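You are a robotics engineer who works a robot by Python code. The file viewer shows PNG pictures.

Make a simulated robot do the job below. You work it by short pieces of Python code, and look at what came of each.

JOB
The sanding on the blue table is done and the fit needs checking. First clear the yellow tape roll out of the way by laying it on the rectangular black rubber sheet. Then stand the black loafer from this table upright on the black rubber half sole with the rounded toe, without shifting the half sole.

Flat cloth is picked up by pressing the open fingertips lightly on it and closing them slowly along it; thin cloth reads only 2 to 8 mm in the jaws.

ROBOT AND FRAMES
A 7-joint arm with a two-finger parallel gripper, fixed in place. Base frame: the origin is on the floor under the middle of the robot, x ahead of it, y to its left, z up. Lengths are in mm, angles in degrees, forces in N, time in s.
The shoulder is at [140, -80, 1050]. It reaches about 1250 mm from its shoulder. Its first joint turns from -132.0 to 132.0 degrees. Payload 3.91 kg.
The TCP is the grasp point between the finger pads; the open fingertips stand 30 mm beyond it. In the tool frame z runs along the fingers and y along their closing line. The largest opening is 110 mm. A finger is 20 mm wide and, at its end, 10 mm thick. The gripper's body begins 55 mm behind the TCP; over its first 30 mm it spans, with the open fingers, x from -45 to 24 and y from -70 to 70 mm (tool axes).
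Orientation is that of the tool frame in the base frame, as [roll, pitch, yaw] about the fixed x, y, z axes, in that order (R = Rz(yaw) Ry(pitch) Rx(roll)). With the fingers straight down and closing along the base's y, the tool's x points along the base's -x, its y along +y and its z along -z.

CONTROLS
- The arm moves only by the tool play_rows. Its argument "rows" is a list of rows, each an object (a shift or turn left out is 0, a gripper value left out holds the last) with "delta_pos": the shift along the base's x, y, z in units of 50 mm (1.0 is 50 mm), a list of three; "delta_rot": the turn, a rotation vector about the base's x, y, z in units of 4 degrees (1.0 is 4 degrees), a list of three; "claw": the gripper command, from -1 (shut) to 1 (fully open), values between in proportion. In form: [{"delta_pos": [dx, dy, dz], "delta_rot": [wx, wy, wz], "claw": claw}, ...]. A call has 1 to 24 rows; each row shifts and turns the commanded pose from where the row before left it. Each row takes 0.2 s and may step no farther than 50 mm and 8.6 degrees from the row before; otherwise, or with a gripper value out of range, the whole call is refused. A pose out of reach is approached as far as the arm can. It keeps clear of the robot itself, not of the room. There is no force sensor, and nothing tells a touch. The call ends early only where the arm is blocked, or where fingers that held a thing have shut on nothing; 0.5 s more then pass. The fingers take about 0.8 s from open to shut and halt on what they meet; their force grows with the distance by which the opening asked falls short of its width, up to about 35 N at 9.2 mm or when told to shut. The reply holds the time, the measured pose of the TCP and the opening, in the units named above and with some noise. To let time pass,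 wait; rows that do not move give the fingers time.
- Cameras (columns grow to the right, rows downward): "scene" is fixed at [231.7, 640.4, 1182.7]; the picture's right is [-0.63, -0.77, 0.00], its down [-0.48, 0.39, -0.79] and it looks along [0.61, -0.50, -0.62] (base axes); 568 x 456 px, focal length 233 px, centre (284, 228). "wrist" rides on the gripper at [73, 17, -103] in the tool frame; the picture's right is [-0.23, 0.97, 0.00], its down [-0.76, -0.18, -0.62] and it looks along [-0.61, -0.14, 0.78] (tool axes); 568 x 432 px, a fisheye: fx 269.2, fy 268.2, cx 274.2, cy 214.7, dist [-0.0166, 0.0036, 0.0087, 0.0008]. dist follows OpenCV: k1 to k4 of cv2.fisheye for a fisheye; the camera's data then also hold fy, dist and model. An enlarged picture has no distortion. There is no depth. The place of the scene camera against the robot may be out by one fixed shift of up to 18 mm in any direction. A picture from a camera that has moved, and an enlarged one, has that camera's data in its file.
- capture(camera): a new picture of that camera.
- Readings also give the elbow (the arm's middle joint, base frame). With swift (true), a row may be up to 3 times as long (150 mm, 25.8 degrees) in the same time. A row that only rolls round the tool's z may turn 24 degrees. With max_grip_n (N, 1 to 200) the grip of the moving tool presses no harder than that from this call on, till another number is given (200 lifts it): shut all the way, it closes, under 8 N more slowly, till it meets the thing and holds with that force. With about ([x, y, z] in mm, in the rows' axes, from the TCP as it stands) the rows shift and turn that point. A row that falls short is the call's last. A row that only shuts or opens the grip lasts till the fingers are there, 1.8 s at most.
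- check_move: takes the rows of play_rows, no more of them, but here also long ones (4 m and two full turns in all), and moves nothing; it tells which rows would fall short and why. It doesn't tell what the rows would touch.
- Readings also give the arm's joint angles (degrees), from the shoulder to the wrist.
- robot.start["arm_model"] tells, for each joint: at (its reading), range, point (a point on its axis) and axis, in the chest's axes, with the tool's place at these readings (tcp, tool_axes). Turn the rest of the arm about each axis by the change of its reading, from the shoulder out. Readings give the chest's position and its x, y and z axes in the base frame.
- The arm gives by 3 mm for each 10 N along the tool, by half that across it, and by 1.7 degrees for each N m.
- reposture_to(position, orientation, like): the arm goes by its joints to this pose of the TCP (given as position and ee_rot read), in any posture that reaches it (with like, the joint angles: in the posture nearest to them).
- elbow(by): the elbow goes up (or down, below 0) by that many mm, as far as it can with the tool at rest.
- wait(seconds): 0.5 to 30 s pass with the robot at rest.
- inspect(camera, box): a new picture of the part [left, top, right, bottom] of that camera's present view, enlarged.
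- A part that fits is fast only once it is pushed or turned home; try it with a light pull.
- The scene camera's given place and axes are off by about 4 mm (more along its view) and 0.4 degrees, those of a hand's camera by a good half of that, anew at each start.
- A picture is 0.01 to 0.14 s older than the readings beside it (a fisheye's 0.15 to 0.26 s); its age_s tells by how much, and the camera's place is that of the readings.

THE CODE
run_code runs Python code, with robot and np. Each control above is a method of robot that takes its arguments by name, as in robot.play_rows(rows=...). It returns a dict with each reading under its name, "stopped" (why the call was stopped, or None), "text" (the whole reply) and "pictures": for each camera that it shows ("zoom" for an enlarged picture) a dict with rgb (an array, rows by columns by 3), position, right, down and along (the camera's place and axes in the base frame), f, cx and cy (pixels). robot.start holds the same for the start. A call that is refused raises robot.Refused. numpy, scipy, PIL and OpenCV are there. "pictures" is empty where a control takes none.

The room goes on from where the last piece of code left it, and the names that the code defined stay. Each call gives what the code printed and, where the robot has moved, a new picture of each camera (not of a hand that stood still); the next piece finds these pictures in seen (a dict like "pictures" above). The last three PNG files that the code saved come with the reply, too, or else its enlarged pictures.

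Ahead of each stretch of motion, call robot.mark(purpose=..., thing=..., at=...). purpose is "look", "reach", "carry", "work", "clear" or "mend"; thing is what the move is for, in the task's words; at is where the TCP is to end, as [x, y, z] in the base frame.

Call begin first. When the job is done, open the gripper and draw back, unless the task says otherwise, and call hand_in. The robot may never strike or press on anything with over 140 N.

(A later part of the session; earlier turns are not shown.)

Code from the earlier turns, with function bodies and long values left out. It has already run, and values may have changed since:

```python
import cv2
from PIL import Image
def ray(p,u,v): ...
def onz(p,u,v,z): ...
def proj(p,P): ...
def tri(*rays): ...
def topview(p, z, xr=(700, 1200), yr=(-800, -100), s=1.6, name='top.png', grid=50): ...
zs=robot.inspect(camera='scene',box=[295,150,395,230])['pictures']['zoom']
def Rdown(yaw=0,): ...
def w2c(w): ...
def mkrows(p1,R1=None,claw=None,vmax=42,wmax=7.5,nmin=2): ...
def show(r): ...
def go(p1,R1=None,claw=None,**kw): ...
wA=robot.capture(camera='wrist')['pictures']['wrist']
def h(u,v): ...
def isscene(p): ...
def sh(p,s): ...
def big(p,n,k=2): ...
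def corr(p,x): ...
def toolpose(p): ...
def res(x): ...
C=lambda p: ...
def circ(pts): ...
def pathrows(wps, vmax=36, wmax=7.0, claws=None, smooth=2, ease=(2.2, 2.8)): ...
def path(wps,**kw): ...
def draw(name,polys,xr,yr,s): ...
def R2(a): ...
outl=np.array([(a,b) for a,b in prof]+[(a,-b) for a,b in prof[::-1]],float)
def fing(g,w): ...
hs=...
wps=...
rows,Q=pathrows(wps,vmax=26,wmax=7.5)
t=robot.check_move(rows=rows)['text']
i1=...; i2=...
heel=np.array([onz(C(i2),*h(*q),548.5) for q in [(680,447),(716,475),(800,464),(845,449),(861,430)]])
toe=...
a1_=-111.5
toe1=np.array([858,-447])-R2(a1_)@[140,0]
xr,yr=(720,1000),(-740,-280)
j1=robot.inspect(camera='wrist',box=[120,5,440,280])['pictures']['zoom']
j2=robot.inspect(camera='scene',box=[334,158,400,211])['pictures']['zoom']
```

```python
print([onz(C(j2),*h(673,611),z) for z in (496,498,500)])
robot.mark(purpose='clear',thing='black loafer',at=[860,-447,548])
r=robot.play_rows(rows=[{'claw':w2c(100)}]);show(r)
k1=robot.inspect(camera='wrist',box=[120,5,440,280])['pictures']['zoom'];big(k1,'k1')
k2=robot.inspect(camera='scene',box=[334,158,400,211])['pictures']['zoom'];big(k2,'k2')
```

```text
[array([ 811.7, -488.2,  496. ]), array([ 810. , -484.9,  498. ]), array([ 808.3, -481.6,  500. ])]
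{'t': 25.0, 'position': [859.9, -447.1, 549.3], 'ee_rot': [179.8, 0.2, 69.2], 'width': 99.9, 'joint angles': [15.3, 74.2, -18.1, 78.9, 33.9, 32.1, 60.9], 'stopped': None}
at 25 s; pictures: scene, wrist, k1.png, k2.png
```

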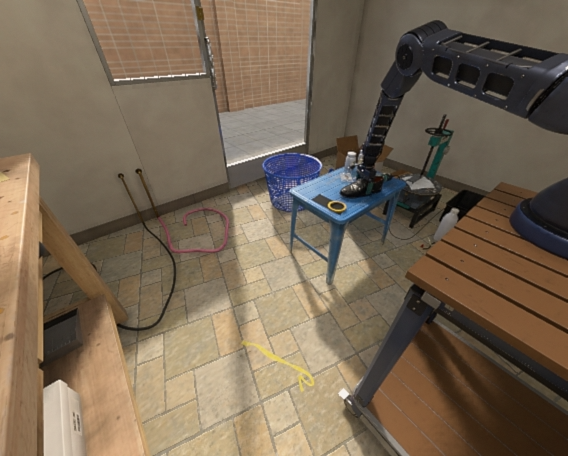

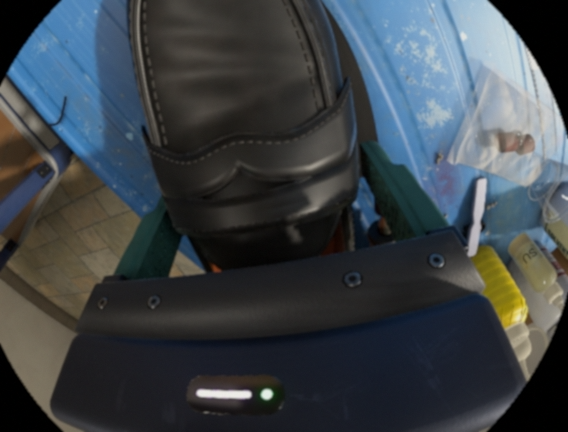

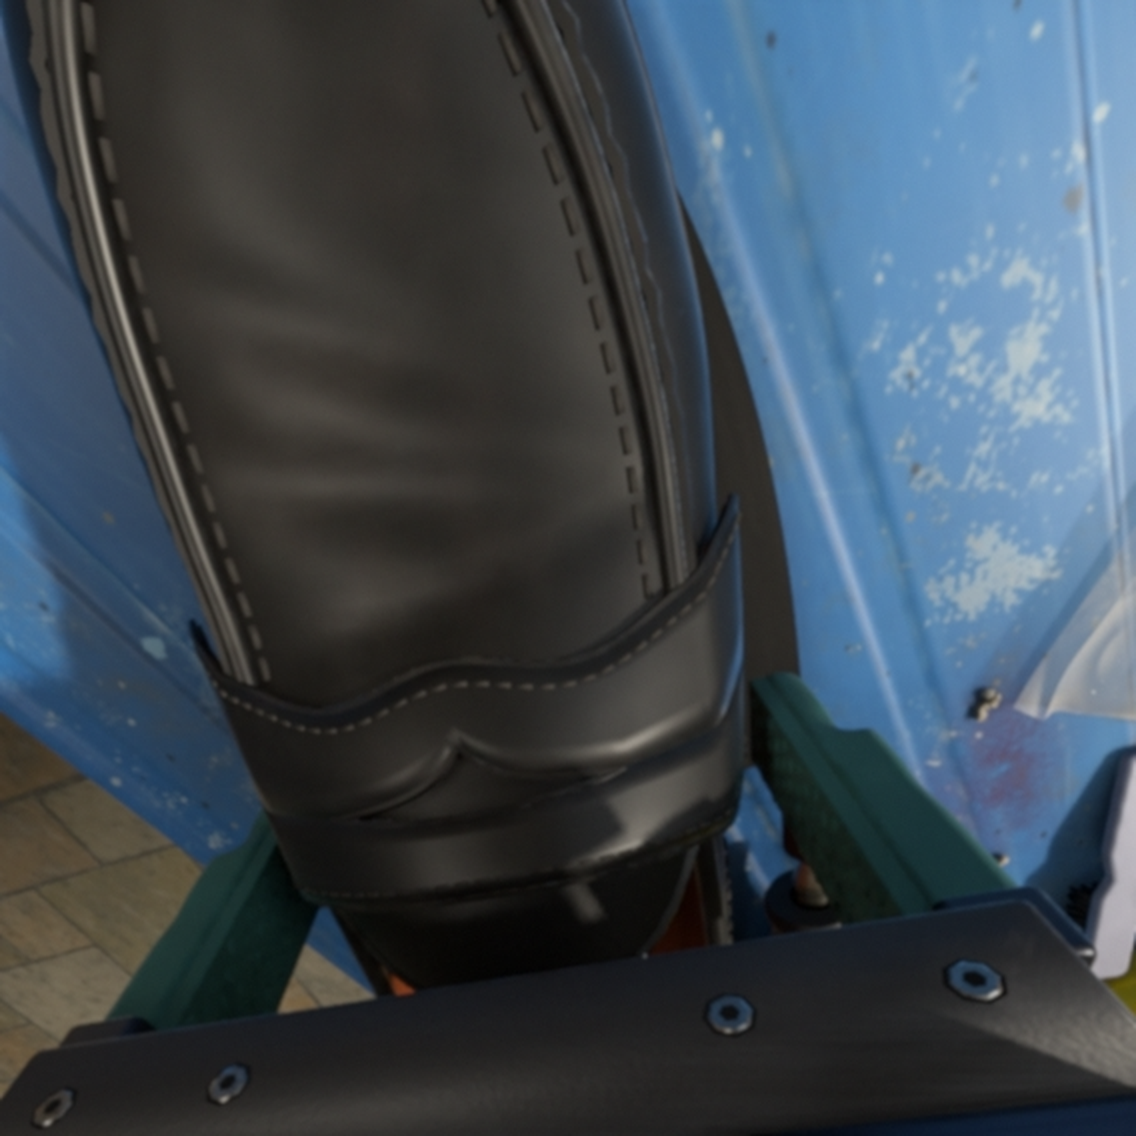

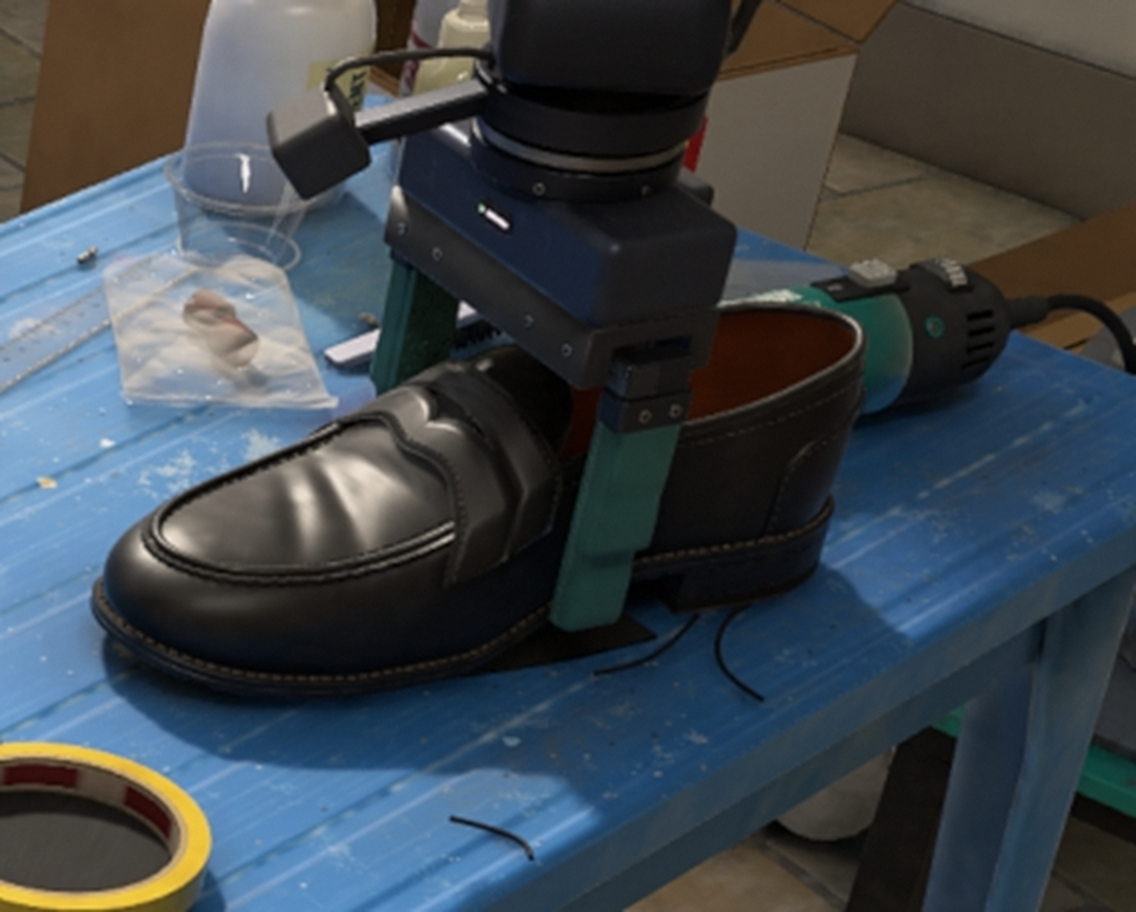

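```python
robot.mark(purpose='clear',thing='black loafer',at=[860,-400,770])
r=path([([860,-447,620],None),([860,-447,680],None),([860,-400,770],None)],vmax=36,claws={2:1.0})
wF=robot.capture(camera='wrist')['pictures']['wrist']
m1=robot.inspect(camera='wrist',box=[170,5,410,240])['pictures']['zoom'];big(m1,'m1')
m2=robot.inspect(camera='scene',box=[295,150,395,230])['pictures']['zoom'];big(m2,'m2')
d=np.abs(m2['rgb'].astype(int)-zs['rgb'].astype(int)).clip(0,85)*3
Image.fromarray(d.astype(np.uint8)).resize((1136,912)).save('diff.png')
```

```text
{'t': 27.3, 'position': [859.5, -399.3, 770.5], 'ee_rot': [179.8, 0.2, 69.2], 'width': 109.9, 'joint angles': [7.8, 54.4, -23.6, 91.6, 30.0, 40.2, 65.0], 'stopped': None}
at 27 s; pictures: scene, wrist, m1.png, m2.png, diff.png
```

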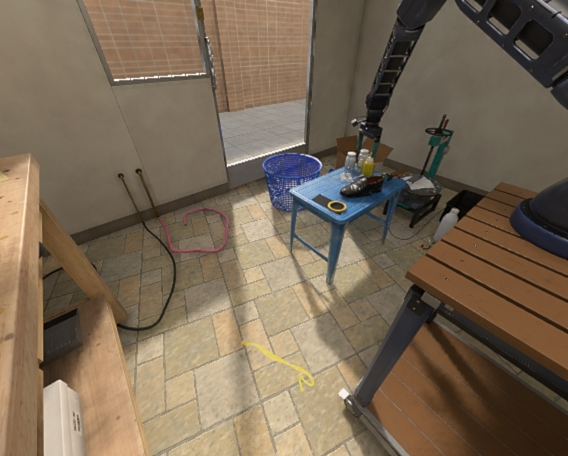

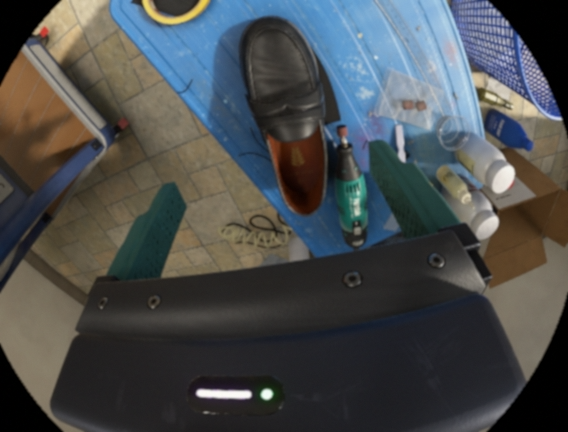

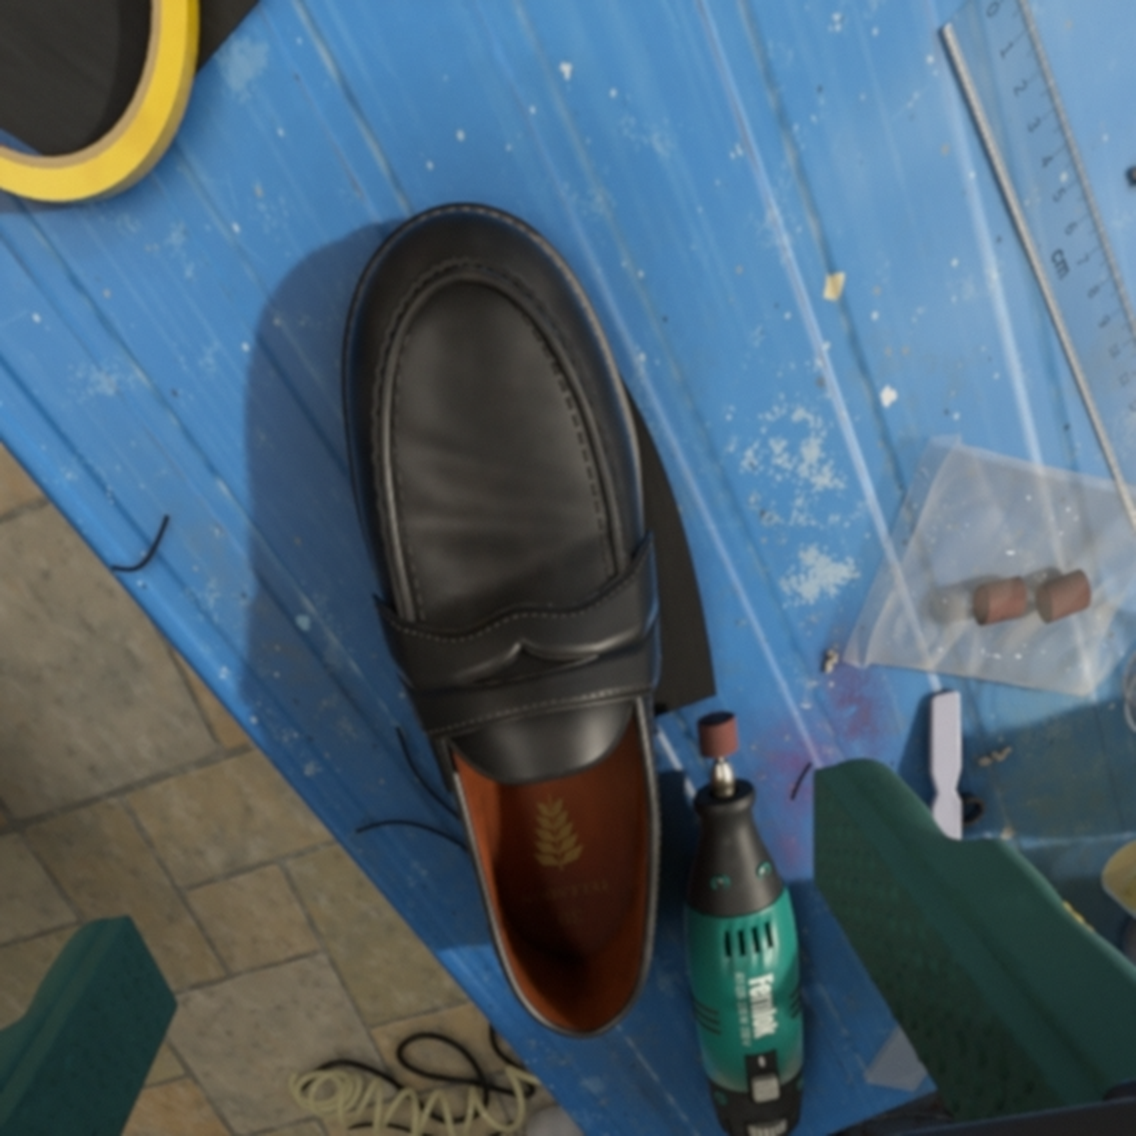

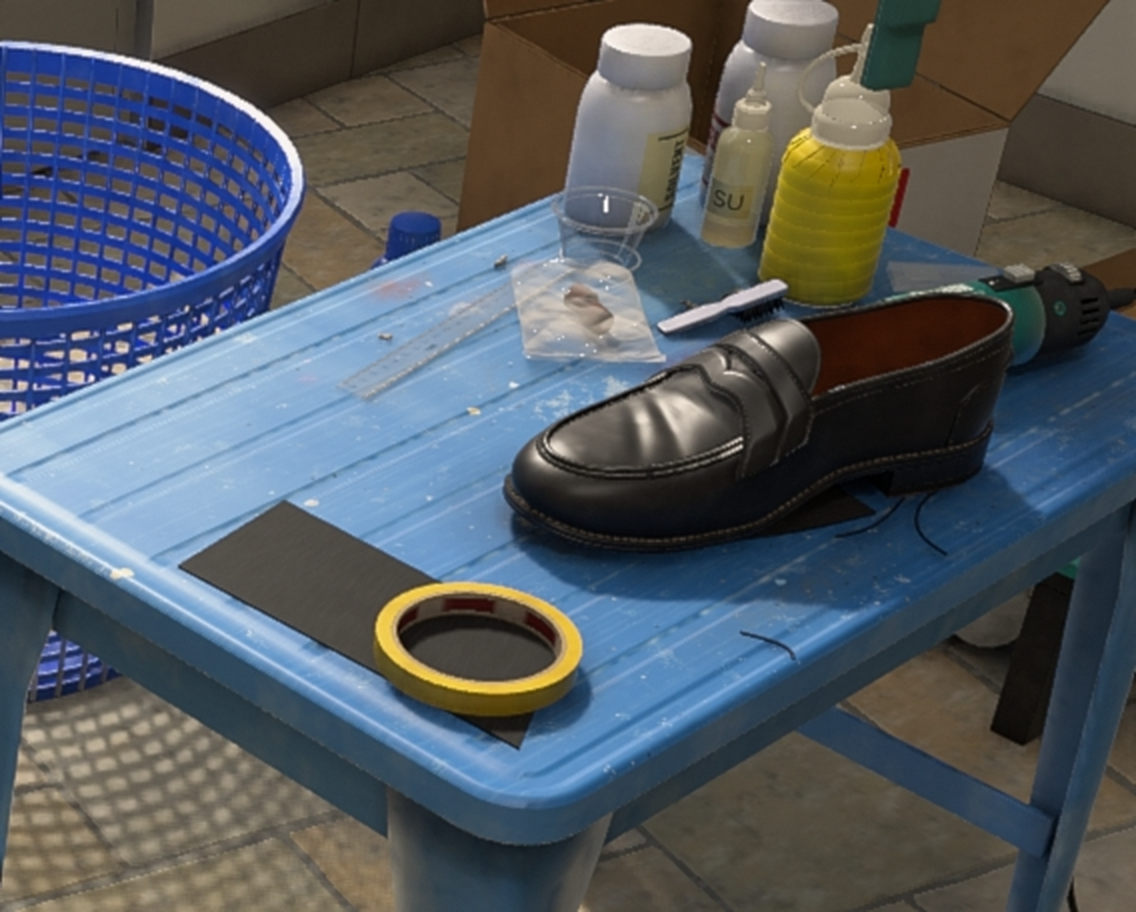

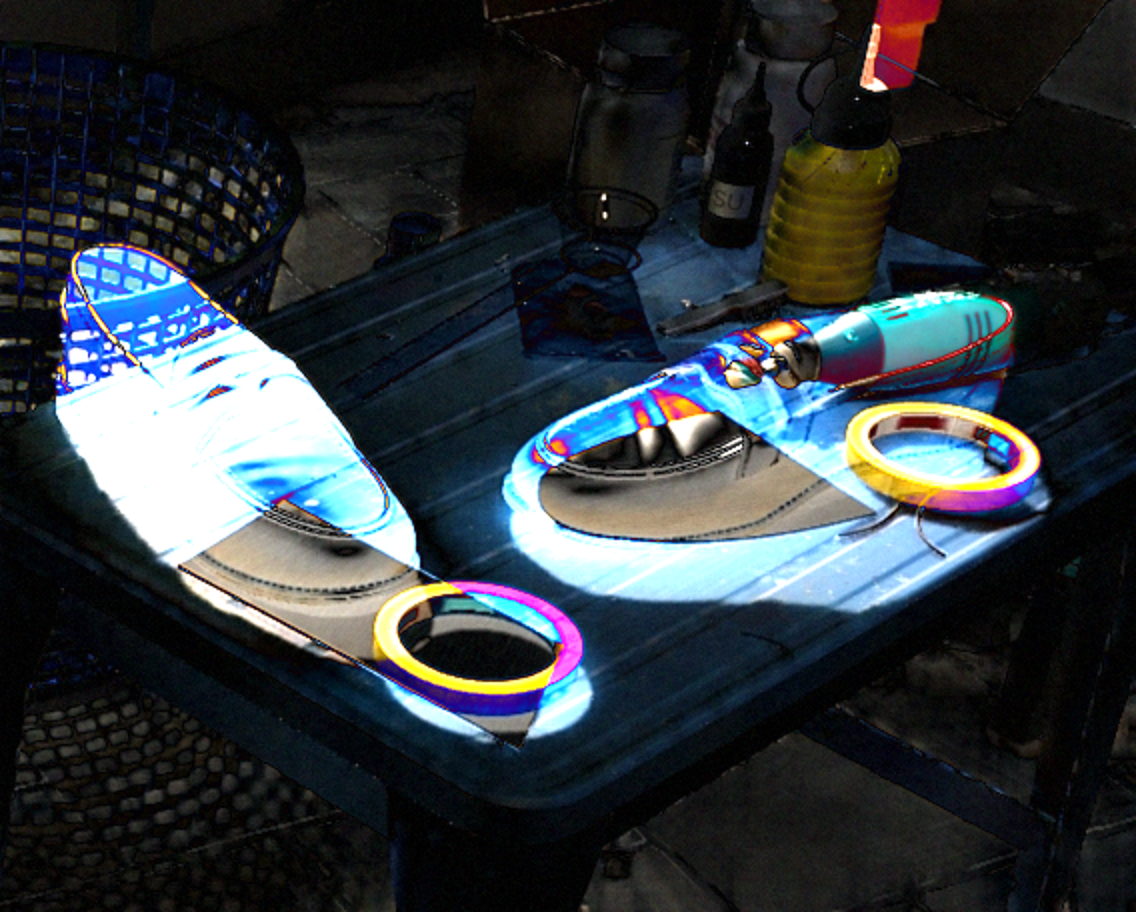

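```python
print('far corner now',onz(C(m1),*h(717,695),497.5),'before',hs[-1])
print('near corner now',onz(C(m2),*h(875,513),497.5),'before',onz(C(zs),*h(875,513),497.5))
t_=onz(C(m1),*h(465,203),512);hl=onz(C(m1),*h(583,1038),576);mid=(t_+hl)/2
print('toe',t_,'heel',hl,'middle',mid,'inside half sole by',cv2.pointPolygonTest(hs.astype(np.float32),(float(mid[0]),float(mid[1])),True))
sheet=np.array([onz(C(m2),*h(*q),498)[:2] for q in [(179,566),(285,500),(559,645),(519,747)]])
c_,r_=circ([onz(C(m2),*h(*q),510) for q in [(377,622),(460,582),(582,645),(500,694)]])
print('roll',c_,r_,'inside sheet by',cv2.pointPolygonTest(sheet.astype(np.float32),(float(c_[0]),float(c_[1])),True))
```

```text
far corner now [ 917.1 -493.   497.5] before [ 918.  -494.2]
near corner now [ 804.5 -466.5  497.5] before [ 804.5 -466.5  497.5]
toe [ 914.6 -313.8  512. ] heel [ 807.  -560.9  576. ] middle [ 860.8 -437.3  544. ] inside half sole by 42.32773668223617
roll [ 845.5 -211.8] 46.7 inside sheet by 33.635198634019446
at 27 s; pictures: none, as the robot has not moved
```

Request:
hand_in()

```text
Handed in.
```

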